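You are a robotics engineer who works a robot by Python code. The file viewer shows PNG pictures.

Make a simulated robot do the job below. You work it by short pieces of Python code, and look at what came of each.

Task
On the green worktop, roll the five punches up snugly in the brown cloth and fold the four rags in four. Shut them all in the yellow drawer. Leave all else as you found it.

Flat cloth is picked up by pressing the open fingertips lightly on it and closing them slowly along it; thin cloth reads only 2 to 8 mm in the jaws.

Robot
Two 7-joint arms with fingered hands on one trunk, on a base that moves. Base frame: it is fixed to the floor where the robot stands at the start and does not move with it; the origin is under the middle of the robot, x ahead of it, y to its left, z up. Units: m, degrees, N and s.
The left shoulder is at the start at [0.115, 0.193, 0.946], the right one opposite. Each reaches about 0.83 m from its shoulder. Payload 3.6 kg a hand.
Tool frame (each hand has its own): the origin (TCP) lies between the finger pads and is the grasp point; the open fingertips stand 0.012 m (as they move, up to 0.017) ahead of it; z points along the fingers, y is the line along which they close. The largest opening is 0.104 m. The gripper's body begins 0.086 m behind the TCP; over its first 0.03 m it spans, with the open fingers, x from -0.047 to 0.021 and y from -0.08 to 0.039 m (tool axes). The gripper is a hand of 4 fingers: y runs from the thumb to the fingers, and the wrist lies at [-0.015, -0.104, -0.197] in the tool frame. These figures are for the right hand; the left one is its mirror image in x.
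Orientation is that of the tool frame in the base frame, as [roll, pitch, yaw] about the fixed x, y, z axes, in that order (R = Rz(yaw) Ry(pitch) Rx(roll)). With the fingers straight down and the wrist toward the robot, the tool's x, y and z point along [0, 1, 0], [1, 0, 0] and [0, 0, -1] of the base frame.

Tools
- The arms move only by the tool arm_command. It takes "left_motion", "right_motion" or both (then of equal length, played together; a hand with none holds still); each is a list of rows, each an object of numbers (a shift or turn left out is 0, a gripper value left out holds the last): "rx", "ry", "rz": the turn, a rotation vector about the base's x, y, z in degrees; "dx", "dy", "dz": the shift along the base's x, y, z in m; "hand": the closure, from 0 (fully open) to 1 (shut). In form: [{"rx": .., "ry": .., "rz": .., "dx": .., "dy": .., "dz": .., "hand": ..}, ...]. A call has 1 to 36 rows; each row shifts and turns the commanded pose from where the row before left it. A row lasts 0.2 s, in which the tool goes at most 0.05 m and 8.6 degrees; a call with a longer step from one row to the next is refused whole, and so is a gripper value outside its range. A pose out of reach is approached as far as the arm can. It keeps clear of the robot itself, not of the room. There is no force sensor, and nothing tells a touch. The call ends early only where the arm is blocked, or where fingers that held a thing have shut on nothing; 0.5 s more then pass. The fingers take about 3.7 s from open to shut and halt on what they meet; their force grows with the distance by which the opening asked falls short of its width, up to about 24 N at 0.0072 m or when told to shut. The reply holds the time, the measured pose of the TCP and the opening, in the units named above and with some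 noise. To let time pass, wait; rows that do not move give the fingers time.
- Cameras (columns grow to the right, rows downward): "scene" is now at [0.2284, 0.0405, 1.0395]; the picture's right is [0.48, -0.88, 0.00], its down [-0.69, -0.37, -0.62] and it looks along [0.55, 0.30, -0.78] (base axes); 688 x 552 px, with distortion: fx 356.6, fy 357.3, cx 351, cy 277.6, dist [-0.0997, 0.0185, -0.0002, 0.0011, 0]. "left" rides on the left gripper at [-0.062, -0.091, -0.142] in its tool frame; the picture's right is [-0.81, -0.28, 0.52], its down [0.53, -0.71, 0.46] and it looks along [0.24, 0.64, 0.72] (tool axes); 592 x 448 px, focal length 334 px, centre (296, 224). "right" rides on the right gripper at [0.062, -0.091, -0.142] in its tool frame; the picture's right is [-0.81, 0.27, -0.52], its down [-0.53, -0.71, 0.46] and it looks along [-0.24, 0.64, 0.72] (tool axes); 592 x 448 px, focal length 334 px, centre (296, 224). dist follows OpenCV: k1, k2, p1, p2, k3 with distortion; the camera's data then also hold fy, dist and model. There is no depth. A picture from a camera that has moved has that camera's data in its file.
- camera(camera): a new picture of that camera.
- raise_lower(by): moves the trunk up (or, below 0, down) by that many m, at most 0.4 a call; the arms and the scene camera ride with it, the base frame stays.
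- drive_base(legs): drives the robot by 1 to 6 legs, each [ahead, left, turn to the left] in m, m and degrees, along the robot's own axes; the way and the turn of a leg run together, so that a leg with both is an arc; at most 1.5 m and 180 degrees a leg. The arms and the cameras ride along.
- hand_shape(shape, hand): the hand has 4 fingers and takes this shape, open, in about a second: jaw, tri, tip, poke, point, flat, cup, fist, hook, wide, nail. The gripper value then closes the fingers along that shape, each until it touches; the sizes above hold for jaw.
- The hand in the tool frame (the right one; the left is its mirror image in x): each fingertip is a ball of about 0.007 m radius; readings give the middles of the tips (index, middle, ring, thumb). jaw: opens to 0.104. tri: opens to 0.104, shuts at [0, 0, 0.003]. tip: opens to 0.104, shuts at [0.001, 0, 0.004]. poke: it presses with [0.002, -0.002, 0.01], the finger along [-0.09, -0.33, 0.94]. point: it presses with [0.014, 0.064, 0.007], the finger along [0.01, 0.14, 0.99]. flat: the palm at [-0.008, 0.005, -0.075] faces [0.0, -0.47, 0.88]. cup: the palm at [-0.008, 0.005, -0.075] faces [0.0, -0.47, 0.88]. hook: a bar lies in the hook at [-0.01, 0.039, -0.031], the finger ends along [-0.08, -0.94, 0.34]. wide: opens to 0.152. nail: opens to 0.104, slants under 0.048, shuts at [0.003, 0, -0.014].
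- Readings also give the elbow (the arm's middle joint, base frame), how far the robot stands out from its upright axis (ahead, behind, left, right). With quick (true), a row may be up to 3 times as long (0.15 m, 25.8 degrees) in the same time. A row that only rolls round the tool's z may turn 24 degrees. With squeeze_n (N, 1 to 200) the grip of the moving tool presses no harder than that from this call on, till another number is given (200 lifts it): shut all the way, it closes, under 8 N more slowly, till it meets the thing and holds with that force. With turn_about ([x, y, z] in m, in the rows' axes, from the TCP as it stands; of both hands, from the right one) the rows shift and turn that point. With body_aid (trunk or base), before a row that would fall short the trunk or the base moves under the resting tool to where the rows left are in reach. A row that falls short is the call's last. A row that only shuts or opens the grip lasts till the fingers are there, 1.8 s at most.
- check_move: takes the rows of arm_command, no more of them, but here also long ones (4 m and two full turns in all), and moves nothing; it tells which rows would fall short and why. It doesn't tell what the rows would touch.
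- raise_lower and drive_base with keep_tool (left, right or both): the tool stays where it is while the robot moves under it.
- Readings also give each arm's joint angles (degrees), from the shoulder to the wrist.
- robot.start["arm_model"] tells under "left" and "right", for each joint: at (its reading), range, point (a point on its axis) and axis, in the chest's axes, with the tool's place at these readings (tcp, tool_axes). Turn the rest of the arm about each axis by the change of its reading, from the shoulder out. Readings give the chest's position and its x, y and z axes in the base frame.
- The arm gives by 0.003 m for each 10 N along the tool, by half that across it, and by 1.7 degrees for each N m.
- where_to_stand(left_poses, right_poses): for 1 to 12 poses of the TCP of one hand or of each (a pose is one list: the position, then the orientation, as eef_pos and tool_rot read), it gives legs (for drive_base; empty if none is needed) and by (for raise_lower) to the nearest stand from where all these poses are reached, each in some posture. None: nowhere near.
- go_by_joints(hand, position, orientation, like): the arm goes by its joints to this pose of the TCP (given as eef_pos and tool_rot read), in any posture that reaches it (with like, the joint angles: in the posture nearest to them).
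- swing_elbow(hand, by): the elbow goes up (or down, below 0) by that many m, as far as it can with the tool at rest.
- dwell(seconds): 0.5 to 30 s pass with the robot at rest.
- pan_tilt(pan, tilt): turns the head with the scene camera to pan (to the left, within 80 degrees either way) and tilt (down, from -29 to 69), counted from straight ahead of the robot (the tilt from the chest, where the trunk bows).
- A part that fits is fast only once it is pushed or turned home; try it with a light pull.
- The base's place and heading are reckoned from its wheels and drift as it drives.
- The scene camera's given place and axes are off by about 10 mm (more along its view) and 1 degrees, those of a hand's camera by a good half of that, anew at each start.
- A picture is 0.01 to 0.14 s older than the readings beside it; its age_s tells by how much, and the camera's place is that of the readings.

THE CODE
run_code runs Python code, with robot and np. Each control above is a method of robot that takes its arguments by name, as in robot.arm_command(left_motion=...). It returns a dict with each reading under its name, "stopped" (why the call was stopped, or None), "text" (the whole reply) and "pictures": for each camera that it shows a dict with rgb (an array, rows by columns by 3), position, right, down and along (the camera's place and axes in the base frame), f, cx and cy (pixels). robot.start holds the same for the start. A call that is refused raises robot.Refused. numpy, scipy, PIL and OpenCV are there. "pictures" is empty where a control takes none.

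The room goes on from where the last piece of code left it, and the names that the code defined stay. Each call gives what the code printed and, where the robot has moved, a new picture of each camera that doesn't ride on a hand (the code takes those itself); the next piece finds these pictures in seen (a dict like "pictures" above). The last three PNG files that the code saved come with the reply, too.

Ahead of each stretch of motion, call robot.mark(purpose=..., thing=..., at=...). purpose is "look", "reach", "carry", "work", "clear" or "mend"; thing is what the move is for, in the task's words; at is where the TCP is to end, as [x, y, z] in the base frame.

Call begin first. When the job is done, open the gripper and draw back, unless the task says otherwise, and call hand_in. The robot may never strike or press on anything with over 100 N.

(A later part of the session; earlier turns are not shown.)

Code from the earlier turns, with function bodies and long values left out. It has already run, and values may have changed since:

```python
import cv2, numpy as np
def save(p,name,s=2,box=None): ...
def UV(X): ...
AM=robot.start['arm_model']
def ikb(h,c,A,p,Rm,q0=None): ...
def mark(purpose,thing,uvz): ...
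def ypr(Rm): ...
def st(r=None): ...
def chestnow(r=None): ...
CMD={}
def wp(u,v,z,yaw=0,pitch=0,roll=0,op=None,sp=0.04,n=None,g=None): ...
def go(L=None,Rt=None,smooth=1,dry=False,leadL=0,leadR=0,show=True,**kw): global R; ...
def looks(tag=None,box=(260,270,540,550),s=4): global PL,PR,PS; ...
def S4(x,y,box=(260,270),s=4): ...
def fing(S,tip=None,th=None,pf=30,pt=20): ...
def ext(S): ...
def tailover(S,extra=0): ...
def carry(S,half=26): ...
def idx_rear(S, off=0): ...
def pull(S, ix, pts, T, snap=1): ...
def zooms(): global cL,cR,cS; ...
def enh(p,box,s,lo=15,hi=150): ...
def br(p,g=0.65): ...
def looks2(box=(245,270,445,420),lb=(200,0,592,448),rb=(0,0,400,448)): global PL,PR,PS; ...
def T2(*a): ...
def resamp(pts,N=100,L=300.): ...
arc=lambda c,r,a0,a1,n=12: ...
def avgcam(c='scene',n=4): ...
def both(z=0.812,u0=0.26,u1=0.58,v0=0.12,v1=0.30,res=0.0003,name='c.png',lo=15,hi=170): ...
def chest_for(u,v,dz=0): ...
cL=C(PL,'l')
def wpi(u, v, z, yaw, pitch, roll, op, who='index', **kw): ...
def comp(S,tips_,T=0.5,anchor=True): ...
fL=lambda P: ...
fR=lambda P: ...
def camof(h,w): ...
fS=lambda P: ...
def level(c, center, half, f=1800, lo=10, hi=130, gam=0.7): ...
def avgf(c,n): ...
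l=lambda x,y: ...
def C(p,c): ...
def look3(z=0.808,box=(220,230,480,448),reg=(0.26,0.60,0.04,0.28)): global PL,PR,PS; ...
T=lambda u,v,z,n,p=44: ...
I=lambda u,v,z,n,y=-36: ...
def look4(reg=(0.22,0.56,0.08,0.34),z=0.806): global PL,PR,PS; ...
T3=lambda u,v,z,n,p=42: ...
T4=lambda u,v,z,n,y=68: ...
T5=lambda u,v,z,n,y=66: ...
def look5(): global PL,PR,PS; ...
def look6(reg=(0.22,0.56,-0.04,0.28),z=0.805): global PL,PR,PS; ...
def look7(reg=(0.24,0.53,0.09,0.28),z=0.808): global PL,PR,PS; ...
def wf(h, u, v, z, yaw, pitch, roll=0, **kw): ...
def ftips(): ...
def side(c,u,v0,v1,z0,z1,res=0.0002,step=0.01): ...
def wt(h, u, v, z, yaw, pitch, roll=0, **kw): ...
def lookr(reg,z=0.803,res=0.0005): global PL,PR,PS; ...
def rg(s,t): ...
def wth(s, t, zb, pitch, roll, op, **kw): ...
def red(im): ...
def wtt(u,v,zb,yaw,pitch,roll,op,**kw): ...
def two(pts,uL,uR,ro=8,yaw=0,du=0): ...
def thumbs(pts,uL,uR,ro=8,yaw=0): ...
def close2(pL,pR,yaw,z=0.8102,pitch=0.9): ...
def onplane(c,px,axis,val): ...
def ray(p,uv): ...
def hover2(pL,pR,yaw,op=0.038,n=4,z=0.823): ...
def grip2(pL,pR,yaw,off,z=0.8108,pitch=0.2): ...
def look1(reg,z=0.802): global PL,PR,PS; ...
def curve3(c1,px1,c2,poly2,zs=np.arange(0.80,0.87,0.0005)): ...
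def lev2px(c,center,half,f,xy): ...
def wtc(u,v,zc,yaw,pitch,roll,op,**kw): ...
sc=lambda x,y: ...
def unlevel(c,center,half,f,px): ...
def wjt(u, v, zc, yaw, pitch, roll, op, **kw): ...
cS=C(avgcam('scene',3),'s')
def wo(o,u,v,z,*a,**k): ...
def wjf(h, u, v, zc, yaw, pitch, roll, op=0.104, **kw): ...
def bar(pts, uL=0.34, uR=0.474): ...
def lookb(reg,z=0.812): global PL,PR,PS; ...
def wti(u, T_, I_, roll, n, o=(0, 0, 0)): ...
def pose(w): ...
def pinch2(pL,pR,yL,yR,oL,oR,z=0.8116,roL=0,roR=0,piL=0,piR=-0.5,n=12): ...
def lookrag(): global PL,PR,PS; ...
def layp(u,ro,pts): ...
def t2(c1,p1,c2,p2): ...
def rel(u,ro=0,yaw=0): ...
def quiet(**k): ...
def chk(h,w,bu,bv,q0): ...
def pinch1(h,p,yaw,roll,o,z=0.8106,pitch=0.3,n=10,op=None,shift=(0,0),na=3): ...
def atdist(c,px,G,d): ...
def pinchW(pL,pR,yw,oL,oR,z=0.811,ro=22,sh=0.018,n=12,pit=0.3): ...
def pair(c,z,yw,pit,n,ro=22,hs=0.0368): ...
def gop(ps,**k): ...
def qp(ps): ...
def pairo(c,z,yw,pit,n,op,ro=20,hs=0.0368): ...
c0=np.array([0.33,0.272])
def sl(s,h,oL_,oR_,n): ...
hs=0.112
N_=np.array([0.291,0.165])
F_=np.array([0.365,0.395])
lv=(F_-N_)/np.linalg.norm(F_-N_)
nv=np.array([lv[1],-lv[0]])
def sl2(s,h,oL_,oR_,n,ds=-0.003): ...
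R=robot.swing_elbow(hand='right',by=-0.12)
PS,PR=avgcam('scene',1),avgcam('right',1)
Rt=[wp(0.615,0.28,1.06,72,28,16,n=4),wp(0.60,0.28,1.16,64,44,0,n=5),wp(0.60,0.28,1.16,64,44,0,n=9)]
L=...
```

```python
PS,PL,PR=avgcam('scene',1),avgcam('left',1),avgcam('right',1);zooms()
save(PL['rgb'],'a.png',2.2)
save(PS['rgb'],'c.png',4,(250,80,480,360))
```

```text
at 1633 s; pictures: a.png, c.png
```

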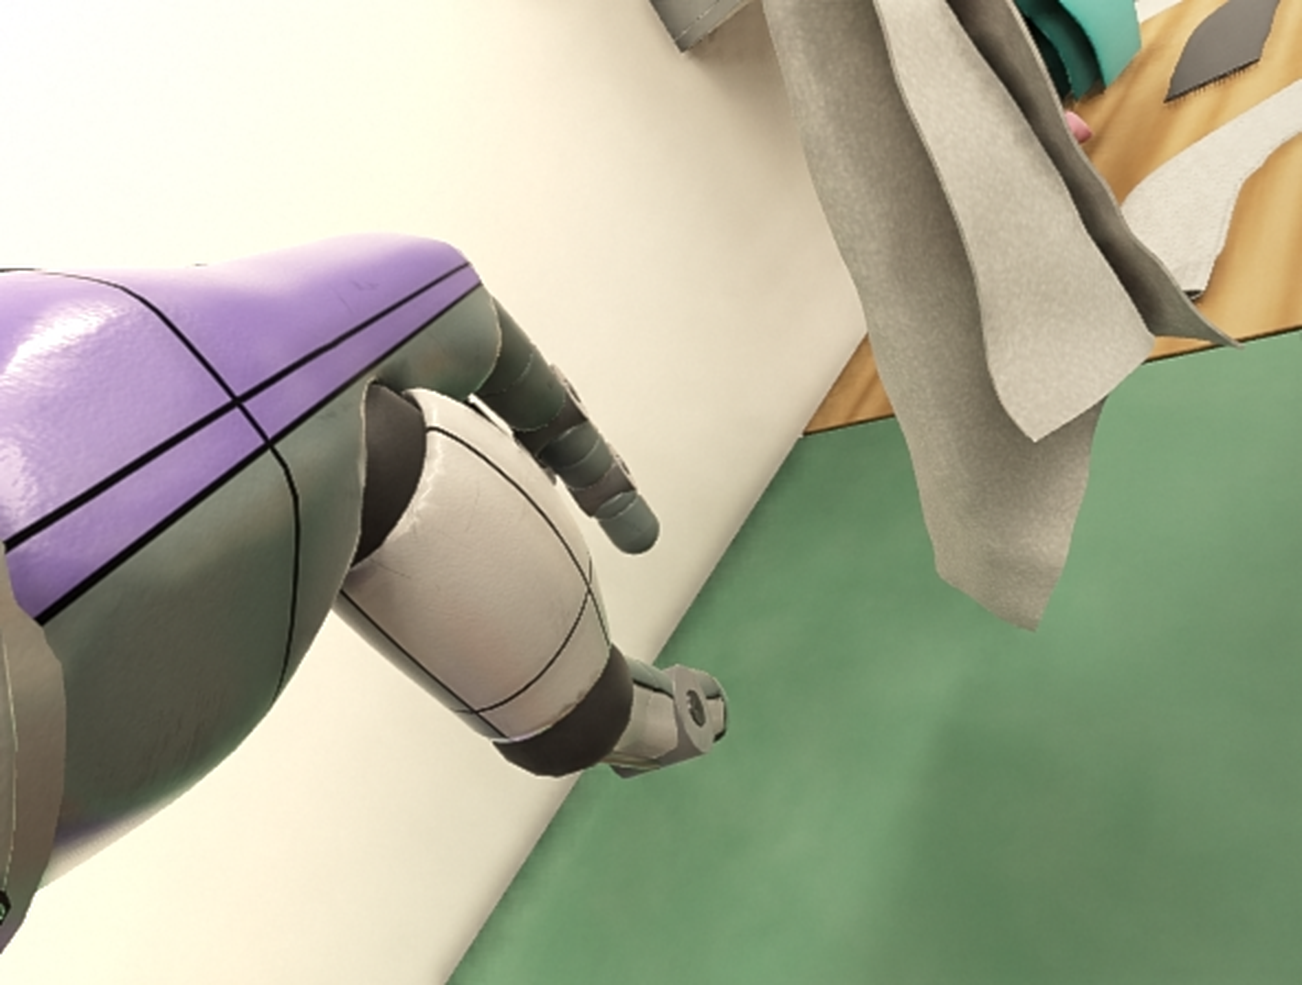

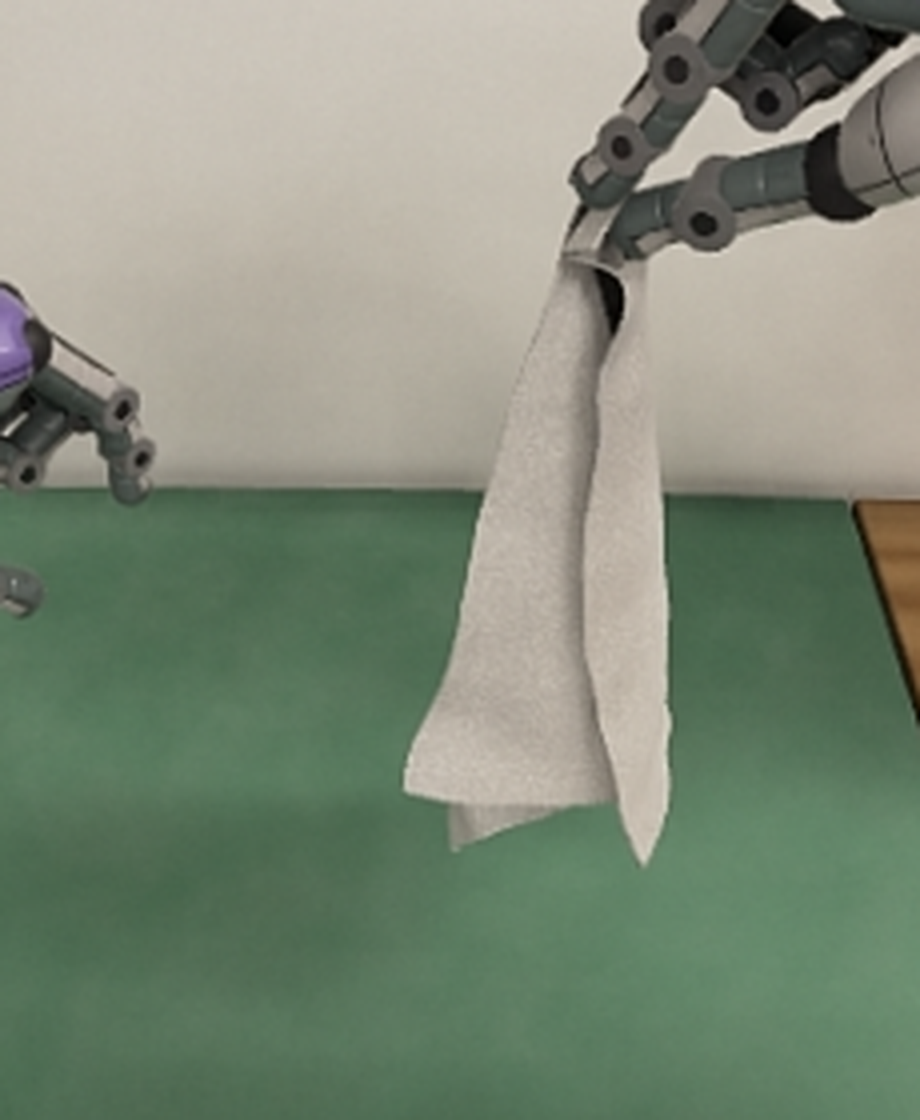

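```python
PS,PL,PR=avgcam('scene',3),avgcam('left',3),avgcam('right',2);zooms()
save(br(PS),'a.png',3,(250,100,520,380))
save(br(PL),'b.png',2)
save(br(PR),'c.png',1.5)
print(t2(cS,(351.3,278),cL,(470,200)),t2(cS,(411,296),cL,(565,158)),t2(cS,(364,293),cL,(470,286)))
st()
```

```text
(array([0.547, 0.276, 0.945]), 0.0233) (array([0.634, 0.251, 0.916]), 0.0037) (array([0.571, 0.333, 0.827]), 0.0114)
left uvz [0.4301 0.3195 1.0107] ypr [-48.1  25.9  -0.2] open 0.038 tip q [ 69.  53. -53. 105.  76. -35. -10.] elb [ 0.11 -0.02  1.12]
right uvz [0.6003 0.2804 1.1592] ypr [63.9 44.2 -0.1] open 0.0 tip q [ 74.  54. -44. 110. 109. -34. -33.] elb [ 0.97 -0.01  1.14]
t 1629.7 base [ 0.5383 -0.2402] -0.0 chest [ 0.5396 -0.205   1.2491]
at 1639 s; pictures: a.png, b.png, c.png
```

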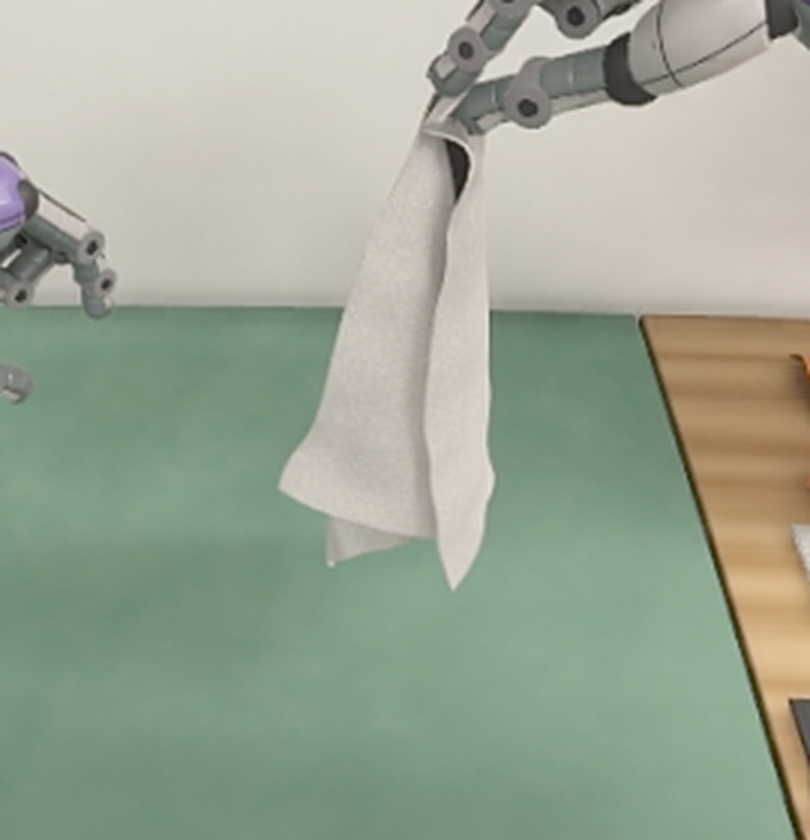

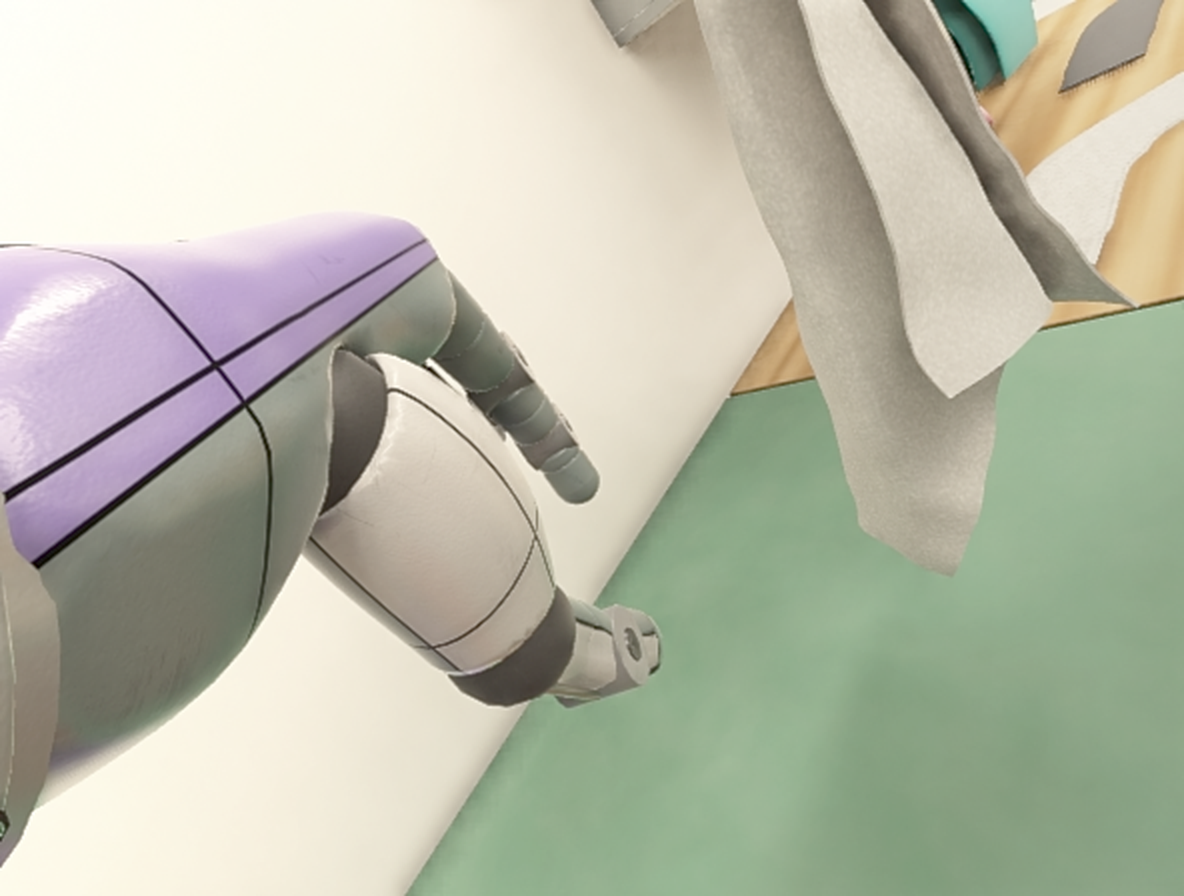

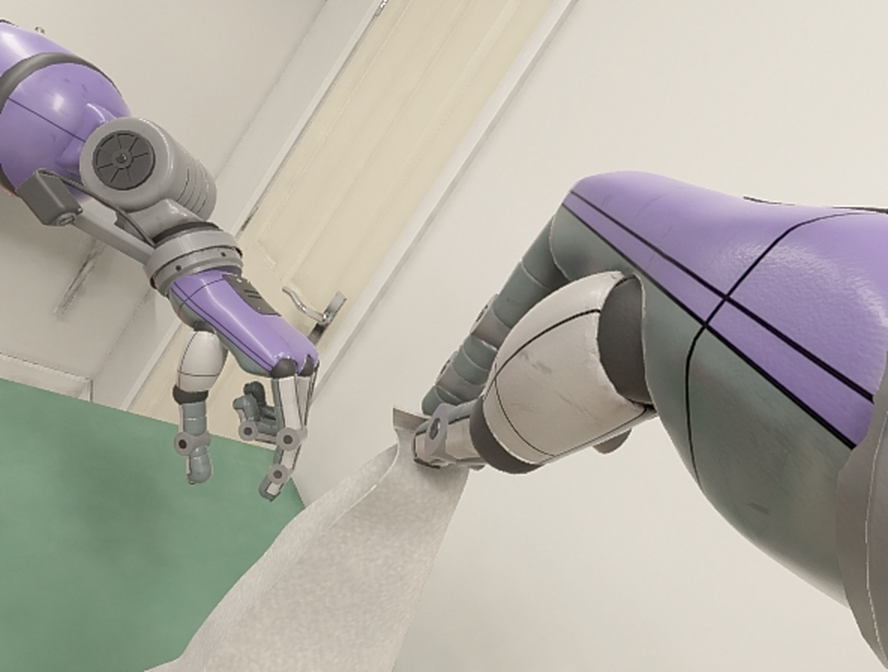

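```python
print('corner',t2(cS,(343.3,262.3),cL,(475,198.5)),'other',t2(cS,(401.3,296.7),cL,(569,152.5)),'low',t2(cS,(360.3,288.7),cL,(477.5,287.5)))
# edge points: search best matches
def best(pS,cands):
    r=[(t2(cS,pS,cL,c)[1],t2(cS,pS,cL,c)[0],c) for c in cands];r.sort(key=lambda x:x[0]);return r[0]
def line(a,b,n=30): return [tuple(np.array(a)+(np.array(b)-np.array(a))*t) for t in np.linspace(0,1,n)]
def poly(ps): return sum([line(ps[i],ps[i+1]) for i in range(len(ps)-1)],[])
vert=poly([(475,198.5),(460,180),(452,160),(448,135),(435,95),(415,45),(402,5)])
bot=poly([(475,198.5),(500,184),(517,168),(526,152)])
for p in [(346,254),(353,243),(356.7,234),(363.5,210),(371,183)]: print('v',p,best(p,vert))
for p in [(352,268),(360,271.5),(372,275.5),(383,278),(394,279.5)]: print('b',p,best(p,bot))
save(br(PS),'a.png',8,(330,220,425,305))
save(br(PL),'b.png',5,(420,90,592,300))
```

```text
corner (array([0.535, 0.274, 0.963]), 0.0003) other (array([0.618, 0.242, 0.929]), 0.0006) low (array([0.562, 0.325, 0.841]), 0.0003)
v (346, 254) (0.0002, array([0.538, 0.279, 0.975]), (np.float64(462.0689655172414), np.float64(182.55172413793105)))
v (353, 243) (0.0001, array([0.548, 0.28 , 0.994]), (np.float64(450.3448275862069), np.float64(149.6551724137931)))
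v (356.7, 234) (0.0003, array([0.552, 0.279, 1.012]), (np.float64(443.51724137931035), np.float64(121.20689655172414)))
v (363.5, 210) (0.0003, array([0.56 , 0.277, 1.053]), (np.float64(418.44827586206895), np.float64(53.62068965517241)))
v (371, 183) (0.0102, array([0.568, 0.281, 1.084]), (np.float64(402.0), np.float64(5.0)))
b (352, 268) (0.0, array([0.547, 0.265, 0.961]), (np.float64(495.6896551724138), np.float64(186.5)))
b (360, 271.5) (0.0, array([0.558, 0.26 , 0.959]), (np.float64(508.7931034482759), np.float64(175.72413793103448)))
b (372, 275.5) (0.001, array([0.575, 0.26 , 0.952]), (np.float64(517.0), np.float64(168.0)))
b (383, 278) (0.0018, array([0.592, 0.266, 0.941]), (np.float64(517.0), np.float64(168.0)))
b (394, 279.5) (0.0012, array([0.609, 0.273, 0.93 ]), (np.float64(517.0), np.float64(168.0)))
at 1639 s; pictures: a.png, b.png
```

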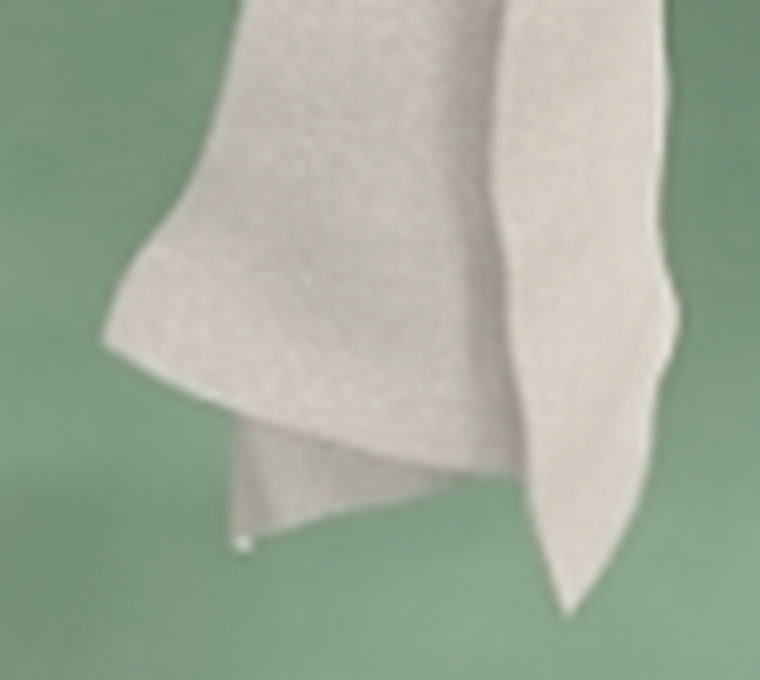

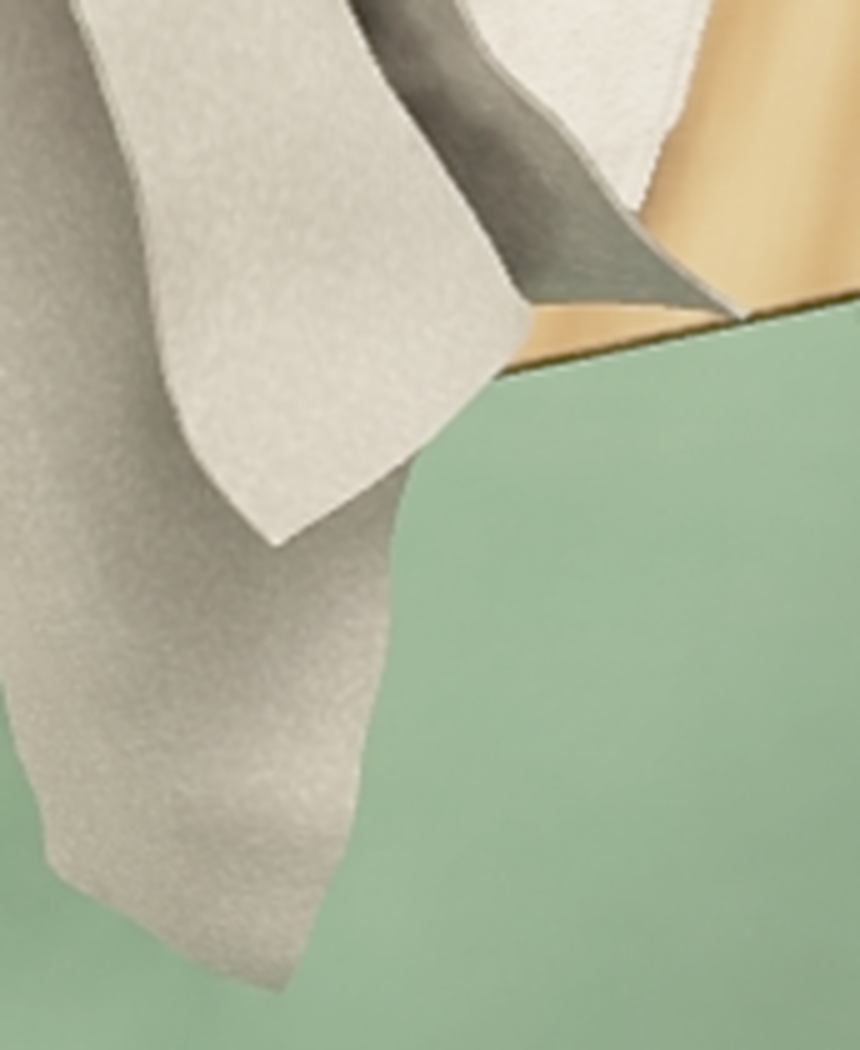

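```python
for pit in (5,15):
    print(pit,quiet(L=[wp(0.512,0.288,0.987,-24,pit,42,op=0.032),wp(0.5535,0.270,0.9755,-24,pit,42,n=4)]))
print(c0,lv,nv,hs,N_,F_)
```

```text
5 (True, 'rows 10 in reach\n')
15 (True, 'rows 10 in reach\n')
[0.33  0.272] [0.3063 0.9519] [ 0.9519 -0.3063] 0.112 [0.291 0.165] [0.365 0.395]
at 1639 s; pictures: scene
```

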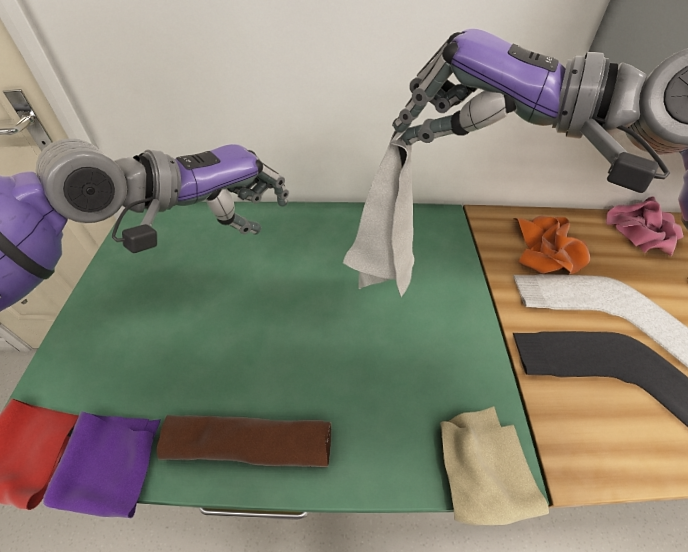

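```python
mark('reach','white rag corner',(0.5535,0.270,0.9755))
go(L=[wp(0.514,0.287,0.987,-24,10,42,op=0.032)],squeeze_n=7)
PS,PL=avgcam('scene',3),avgcam('left',2);zooms()
save(br(PS),'a.png',4,(260,190,430,320));save(br(PL),'b.png',2);ftips()
```

```text
left uvz [0.5145 0.2871 0.9873] ypr [-24.2  10.1  41.8] open 0.0328 tip q [ 67.  42. -54.  98.  86. -40.  19.] elb [0.15 0.   1.08]
right uvz [0.6002 0.2802 1.1594] ypr [63.9 44.2  0. ] open 0.0 tip q [ 74.  54. -44. 110. 109. -34. -33.] elb [ 0.97 -0.01  1.14]
t 1640.2 base [ 0.5383 -0.2402] -0.0 chest [ 0.5394 -0.2056  1.2499]
 err left [0.5 0.1 0.3] tips z [0.9812 1.0094 1.0034 0.9745]
left [[0.5268, 0.3088, 0.9882], [0.4773, 0.2932, 1.0164], [0.4593, 0.2997, 1.0104], [0.507, 0.2653, 0.9815]]
right [[0.5937, 0.2821, 1.1589], [0.6422, 0.2697, 1.2002], [0.6543, 0.281, 1.2026], [0.6042, 0.2798, 1.15]]
at 1641 s; pictures: scene, a.png, b.png
```

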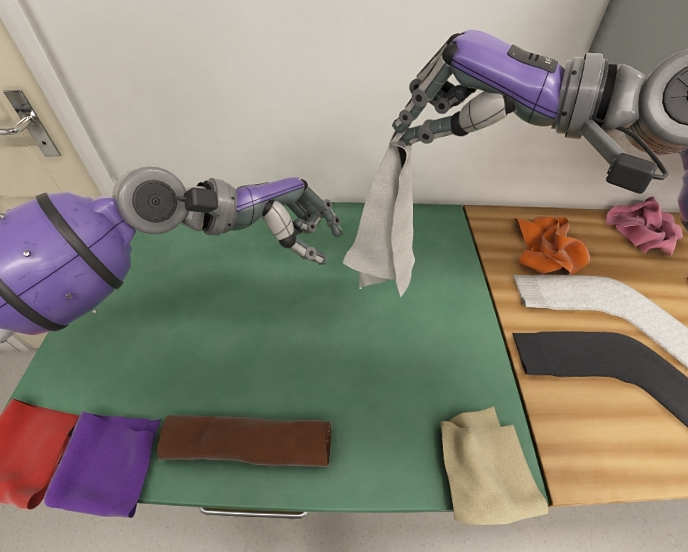

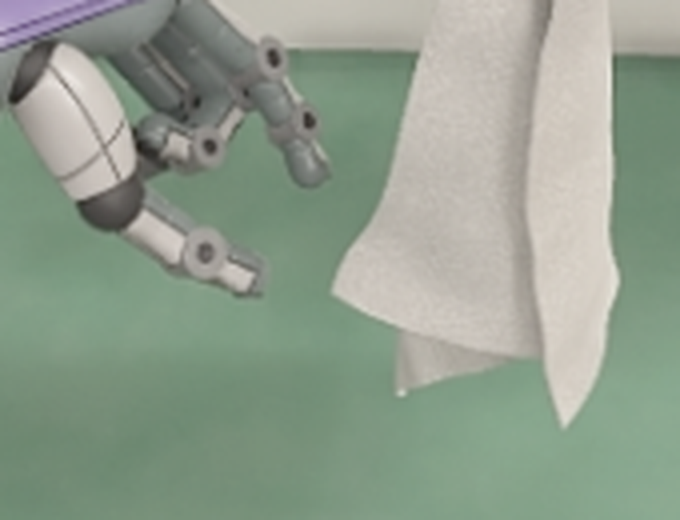

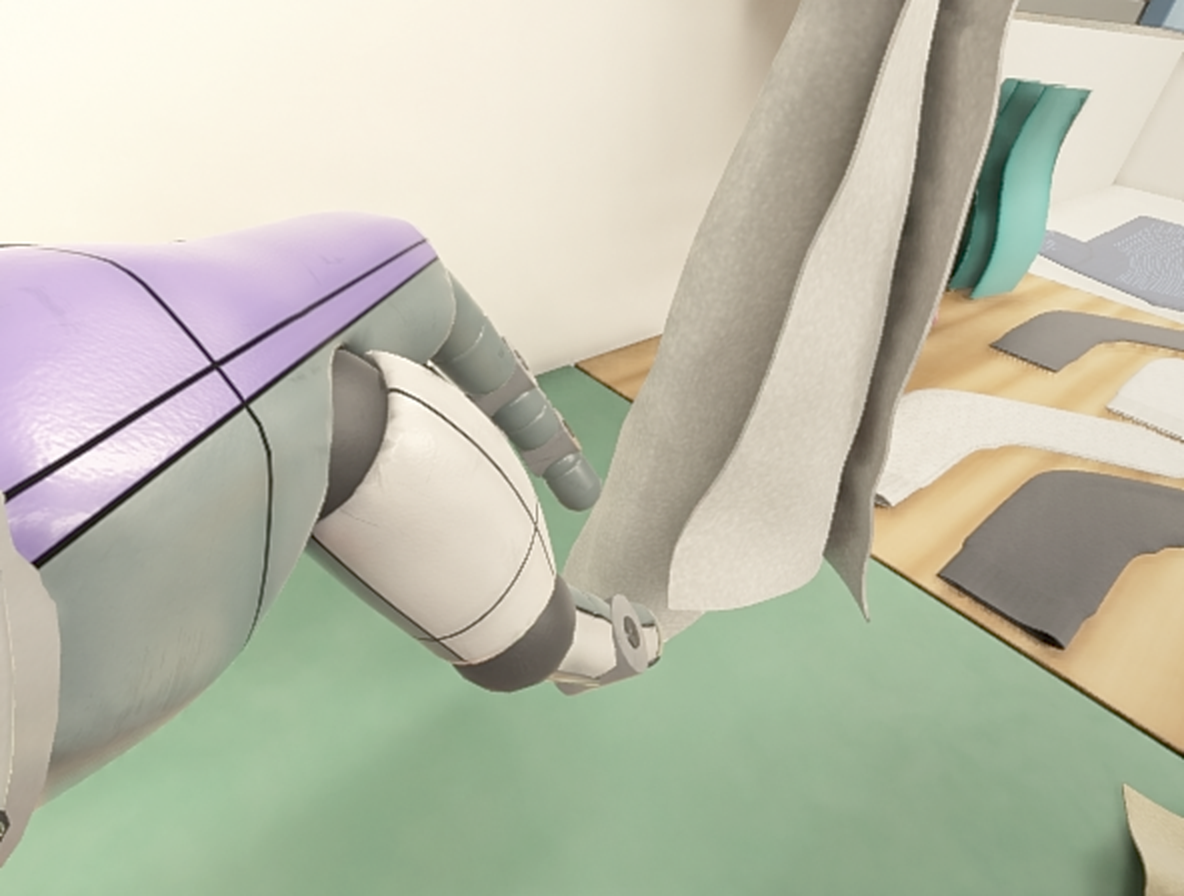

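```python
print('corner',t2(cS,(343.3,262.3),cL,(334.5,304)))
vert=poly([(334.5,304),(335,280),(343,261),(360,241),(375,205),(395,155),(410,115)])
bot=poly([(334.5,304),(360,304),(390,298),(407,289),(412,277)])
for p in [(346,254),(353,243),(356.7,234),(363.5,210)]: print('v',p,best(p,vert))
for p in [(352,268),(360,271.5),(372,275.5),(383,278)]: print('b',p,best(p,bot))
print(quiet(L=[wp(0.552,0.270,0.9765,-24,10,42,n=4)]))
```

```text
corner (array([0.535, 0.275, 0.962]), 0.0005)
v (346, 254) (0.0001, array([0.538, 0.28 , 0.973]), (np.float64(334.9655172413793), np.float64(281.6551724137931)))
v (353, 243) (0.0, array([0.548, 0.279, 0.996]), (np.float64(355.3103448275862), np.float64(246.51724137931035)))
v (356.7, 234) (0.0002, array([0.552, 0.278, 1.014]), (np.float64(369.3103448275862), np.float64(218.6551724137931)))
v (363.5, 210) (0.0, array([0.56 , 0.278, 1.053]), (np.float64(398.62068965517244), np.float64(145.3448275862069)))
b (352, 268) (0.0005, array([0.547, 0.266, 0.961]), (np.float64(359.12068965517244), np.float64(304.0)))
b (360, 271.5) (0.0006, array([0.559, 0.271, 0.948]), (np.float64(360.0), np.float64(304.0)))
b (372, 275.5) (0.0, array([0.578, 0.289, 0.919]), (np.float64(349.44827586206895), np.float64(304.0)))
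b (383, 278) (0.0001, array([0.591, 0.263, 0.943]), (np.float64(397.0344827586207), np.float64(294.2758620689655)))
(True, 'rows 4 in reach\n')
at 1641 s; pictures: scene
```

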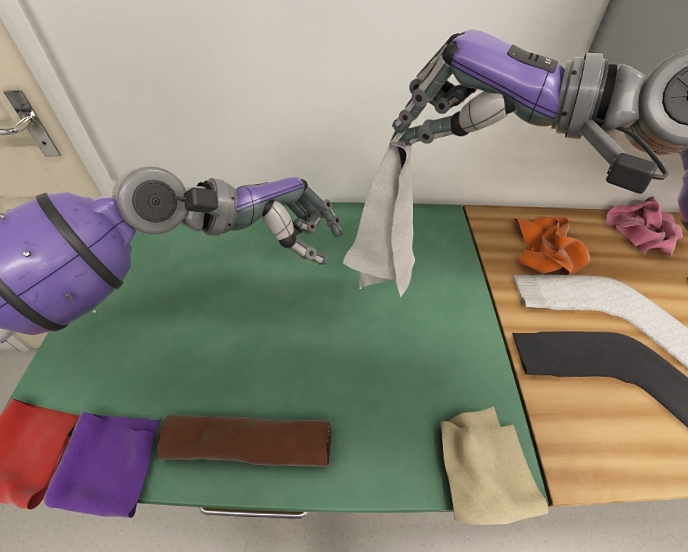

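```python
try:
    go(L=[wp(0.5515,0.271,0.978,-24,10,42,op=0.028,n=4),wp(0.5515,0.271,0.978,-24,10,42,g=1,n=8),wp(0.5515,0.271,0.978,-24,10,42,g=1,n=1)],smooth=0,squeeze_n=7)
except RuntimeError as e: print(e)
PS,PL=avgcam('scene',3),avgcam('left',2);zooms()
save(br(PS),'a.png',4,(270,190,440,320));save(br(PL),'b.png',2);ftips()
```

```text
left uvz [0.5519 0.271  0.9785] ypr [-24.2  10.2  41.9] open 0.0078 tip q [ 66.  39. -56. 101.  76. -38.  28.] elb [0.17 0.01 1.07]
right uvz [0.6002 0.2803 1.1593] ypr [63.9 44.1 -0.1] open 0.0 tip q [ 74.  54. -44. 110. 109. -34. -33.] elb [ 0.97 -0.01  1.14]
t 1645.9 base [ 0.5383 -0.2402] -0.0 chest [ 0.5394 -0.2055  1.2499]
 err left [0.4 0.  0.5] tips z [0.9716 1.0072 1.0009 0.9683]
left [[0.558, 0.2774, 0.9786], [0.5084, 0.2797, 1.0142], [0.4909, 0.2853, 1.0079], [0.5504, 0.2642, 0.9753]]
right [[0.5937, 0.2822, 1.1588], [0.6422, 0.2699, 1.2001], [0.6543, 0.2813, 1.2025], [0.6042, 0.2799, 1.1499]]
at 1649 s; pictures: scene, a.png, b.png
```

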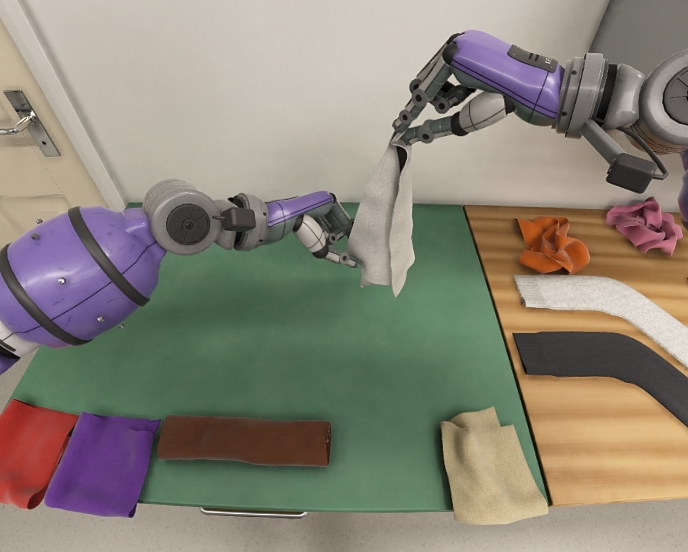

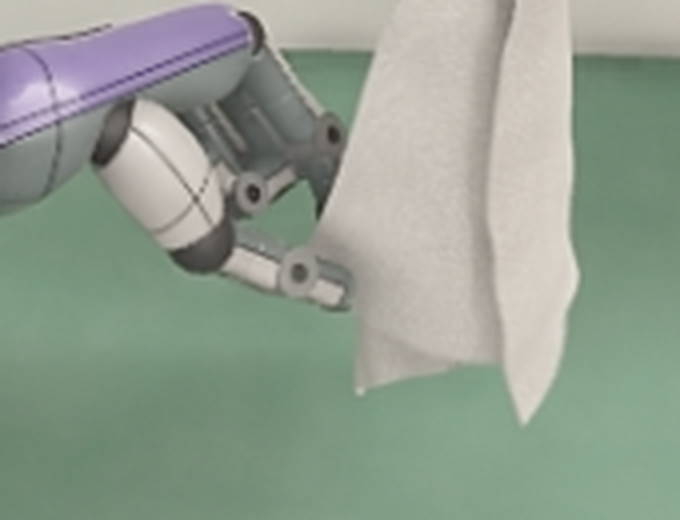

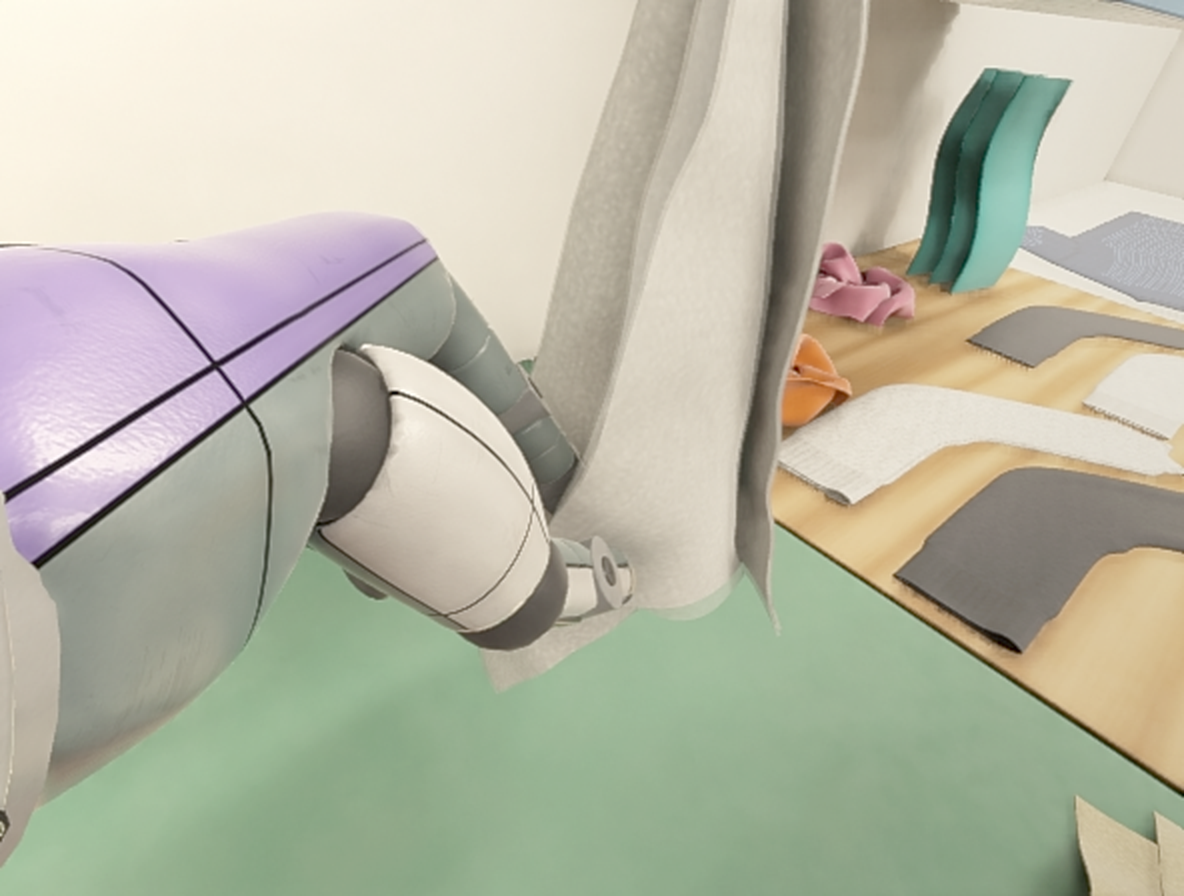

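```python
r=robot.camera(camera='left');print([k for k in r.keys()]);print(r.get('left_opening'))
PS,PL,PR=avgcam('scene',3),avgcam('left',2),avgcam('right',2);zooms()
save(br(PS),'a.png',4,(270,190,440,320));save(br(PL),'b.png',2);save(br(PR),'c.png',1.5)
```

```text
['stopped', 'text', 'taken', 'pictures']
None
at 1658 s; pictures: a.png, b.png, c.png
```

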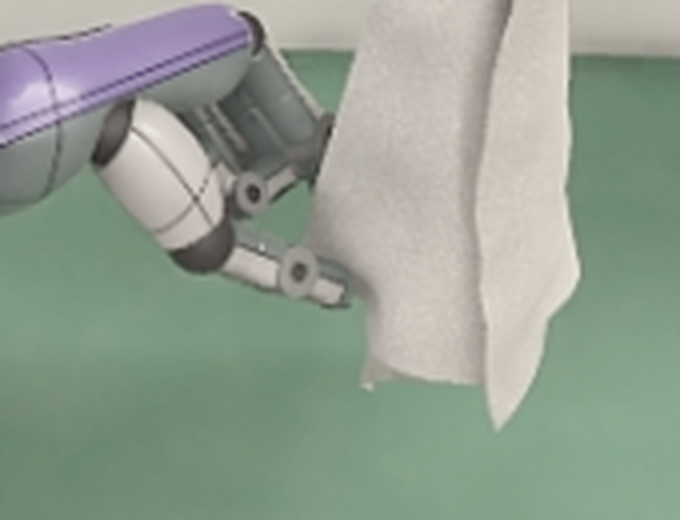

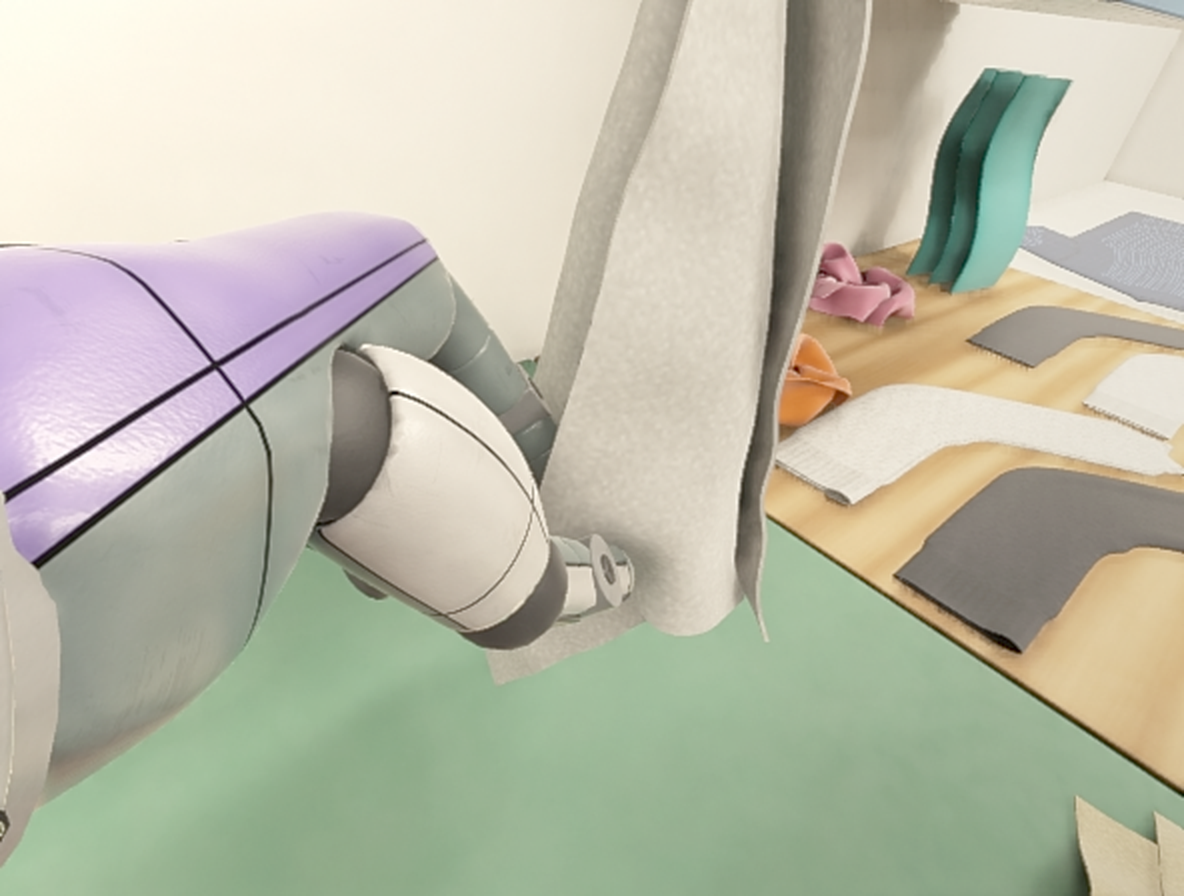

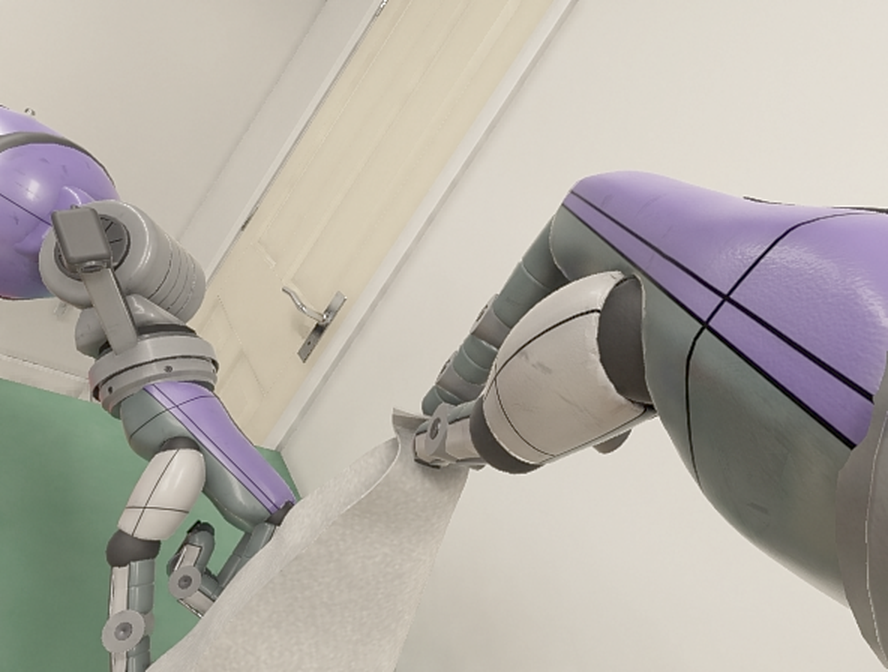

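```python
def spread_wps(cE,dE,oL1,oR1,ns=(3,3,3,3)):
    a,b=UV(CMD['left'][0]),UV(CMD['right'][0]);d0=a-b;cS0=(a+b)/2
    oL0,oR0=np.array(ypr(CMD['left'][1])),np.array(ypr(CMD['right'][1]))
    l0,l1=np.linalg.norm(d0),np.linalg.norm(dE);e0,e1=d0/l0,dE/l1;om=np.arccos(e0@e1)
    Ls,Rs=[],[]
    for i,n in enumerate(ns):
        t=(i+1)/len(ns);e=(np.sin((1-t)*om)*e0+np.sin(t*om)*e1)/np.sin(om);l=l0+(l1-l0)*t-0.006*np.sin(np.pi*t)
        c=cS0+(cE-cS0)*t
        Ls.append(wp(*(c+e*l/2),*(oL0+(np.array(oL1)-oL0)*t),n=n));Rs.append(wp(*(c-e*l/2),*(oR0+(np.array(oR1)-oR0)*t),n=n))
    return Ls,Rs
ang=np.radians(-70);lv=np.array([np.cos(ang),np.sin(ang)]);nv=np.array([-np.sin(ang),np.cos(ang)]);hs=0.094
c_,A_=chestnow()
for c0 in [np.array([0.58,0.32]),np.array([0.55,0.31])]:
  for oL1,oR1 in [((-64,20,-18),(80,30,20)),((-64,20,-18),(82,25,30))]:
    Ls,Rs=spread_wps(np.r_[c0,1.08],np.r_[-lv*2*hs,0],oL1,oR1)
    print(c0,oR1,quiet(L=Ls,Rt=Rs))
    for s,h in [(0,0.278),(-0.15,0.105),(-0.02,0.025)]:
        a,b=sl(s,h,oL1,oR1,1)
        ql,el,pl=ikb('left',c_,A_,a['p'],a['R'],np.array(R['left_joint angles']));qr,er,pr=ikb('right',c_,A_,b['p'],b['R'],np.array(R['right_joint angles']))
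        print('  ',s,np.round(ql),round(el,1),np.round(qr),round(er,1))
print(np.array(AM['left']['range']).T,np.array(AM['right']['range']).T)
```

```text
[0.58 0.32] (80, 30, 20) (True, 'rows 12 in reach\n')
   0 [ 87.  25. -55.  83.  65. -50. -20.] 0.0 [ 52.  49. -26. 122.  85. -50. -38.] 0.0
   -0.15 [ 52.  35. -33.  87.  73. -44. -53.] 0.0 [ 46.  35. -58. 115.  42. -28. -21.] 0.0
   -0.02 [ 63.  17. -51.  60.  75. -28. -58.] 0.0 [ 26.  27. -22.  95.  87. -45. -86.] 0.0
[0.58 0.32] (82, 25, 30) (True, 'rows 12 in reach\n')
   0 [ 87.  25. -55.  83.  65. -50. -20.] 0.0 [ 58.  56. -37. 128.  72. -42. -30.] 0.0
   -0.15 [ 52.  35. -33.  87.  73. -44. -53.] 0.0 [ 43.  33. -59. 119.  23. -33. -14.] 0.0
   -0.02 [ 63.  17. -51.  60.  75. -28. -58.] 0.0 [ 28.  36. -35. 101.  80. -28. -81.] 0.0
[0.55 0.31] (80, 30, 20) (True, 'rows 12 in reach\n')
   0 [ 84.  29. -52.  88.  66. -52. -22.] 0.0 [ 57.  49. -35. 125.  78. -46. -29.] 0.0
   -0.15 [ 49.  37. -27.  88.  77. -47. -57.] 0.0 [ 46.  30. -60. 115.  34. -30. -15.] 0.0
   -0.02 [ 59.  20. -46.  65.  75. -31. -60.] 0.0 [ 27.  28. -29.  98.  84. -39. -81.] 0.0
[0.55 0.31] (82, 25, 30) (True, 'rows 12 in reach\n')
   0 [ 84.  29. -52.  88.  66. -52. -22.] 0.0 [ 63.  53. -44. 131.  63. -42. -20.] 0.0
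   -0.15 [ 49.  37. -27.  88.  77. -47. -57.] 0.0 [ 44.  28. -61. 119.  16. -36. -10.] 0.0
   -0.02 [ 59.  20. -46.  65.  75. -31. -60.] 0.0 [ 53.  46. -74. 103.  29.  -5. -12.] 0.0
[[ -66.  -23. -147.    2. -164. -115. -172.]
 [ 170.  147.  147.  144.  164.  115.  172.]] [[ -66.  -23. -147.    2. -164. -115. -172.]
 [ 170.  147.  147.  144.  164.  115.  172.]]
at 1672 s; pictures: scene
```

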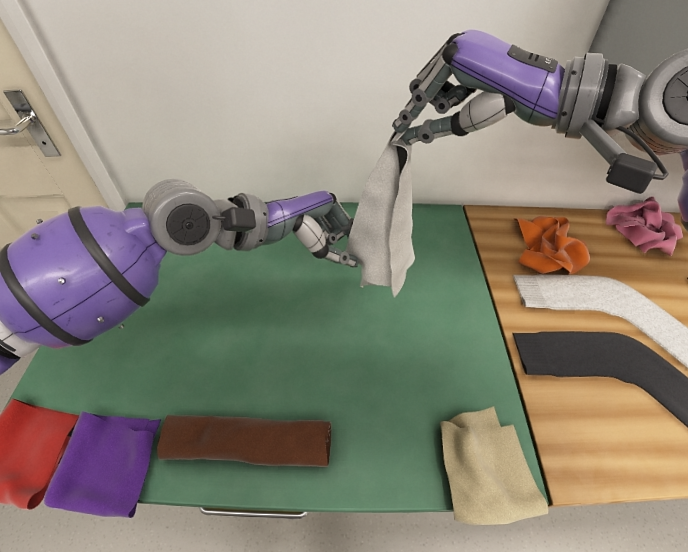

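```python
c0=np.array([0.57,0.315]);oL1,oR1=(-64,20,-18),(80,30,20)
Ls,Rs=spread_wps(np.r_[c0,1.08],np.r_[-lv*2*hs,0],oL1,oR1,ns=(4,3,3,4))
mark('work','white rag',(*c0,1.08))
go(L=Ls,Rt=Rs,squeeze_n=7)
PS,PL,PR=avgcam('scene',2),avgcam('left',1),avgcam('right',1)
PS,PL,PR=avgcam('scene',3),avgcam('left',2),avgcam('right',2);zooms()
save(br(PS),'a.png',3,(250,100,520,380));save(br(PL),'b.png',1.5);save(br(PR),'c.png',1.5)
```

```text
left uvz [0.5375 0.4038 1.081 ] ypr [-64.2  19.7 -18. ] open 0.0078 tip q [ 91.  29. -63.  85.  69. -46. -18.] elb [0.22 0.09 1.16]
right uvz [0.6022 0.2269 1.0797] ypr [79.9 29.9 20. ] open 0.0 tip q [ 70.  61. -52. 124.  89. -32. -33.] elb [ 0.99 -0.04  1.14]
t 1676.5 base [ 0.5383 -0.2402] -0.0 chest [ 0.5394 -0.2054  1.2496]
 err left [-0.3  0.4  1. ] tips z [1.0742 1.1277 1.1382 1.0709]
 err right [ 0.1  0.2 -0.3] tips z [1.0705 1.1223 1.1303 1.0651]
at 1684 s; pictures: scene, a.png, b.png, c.png
```

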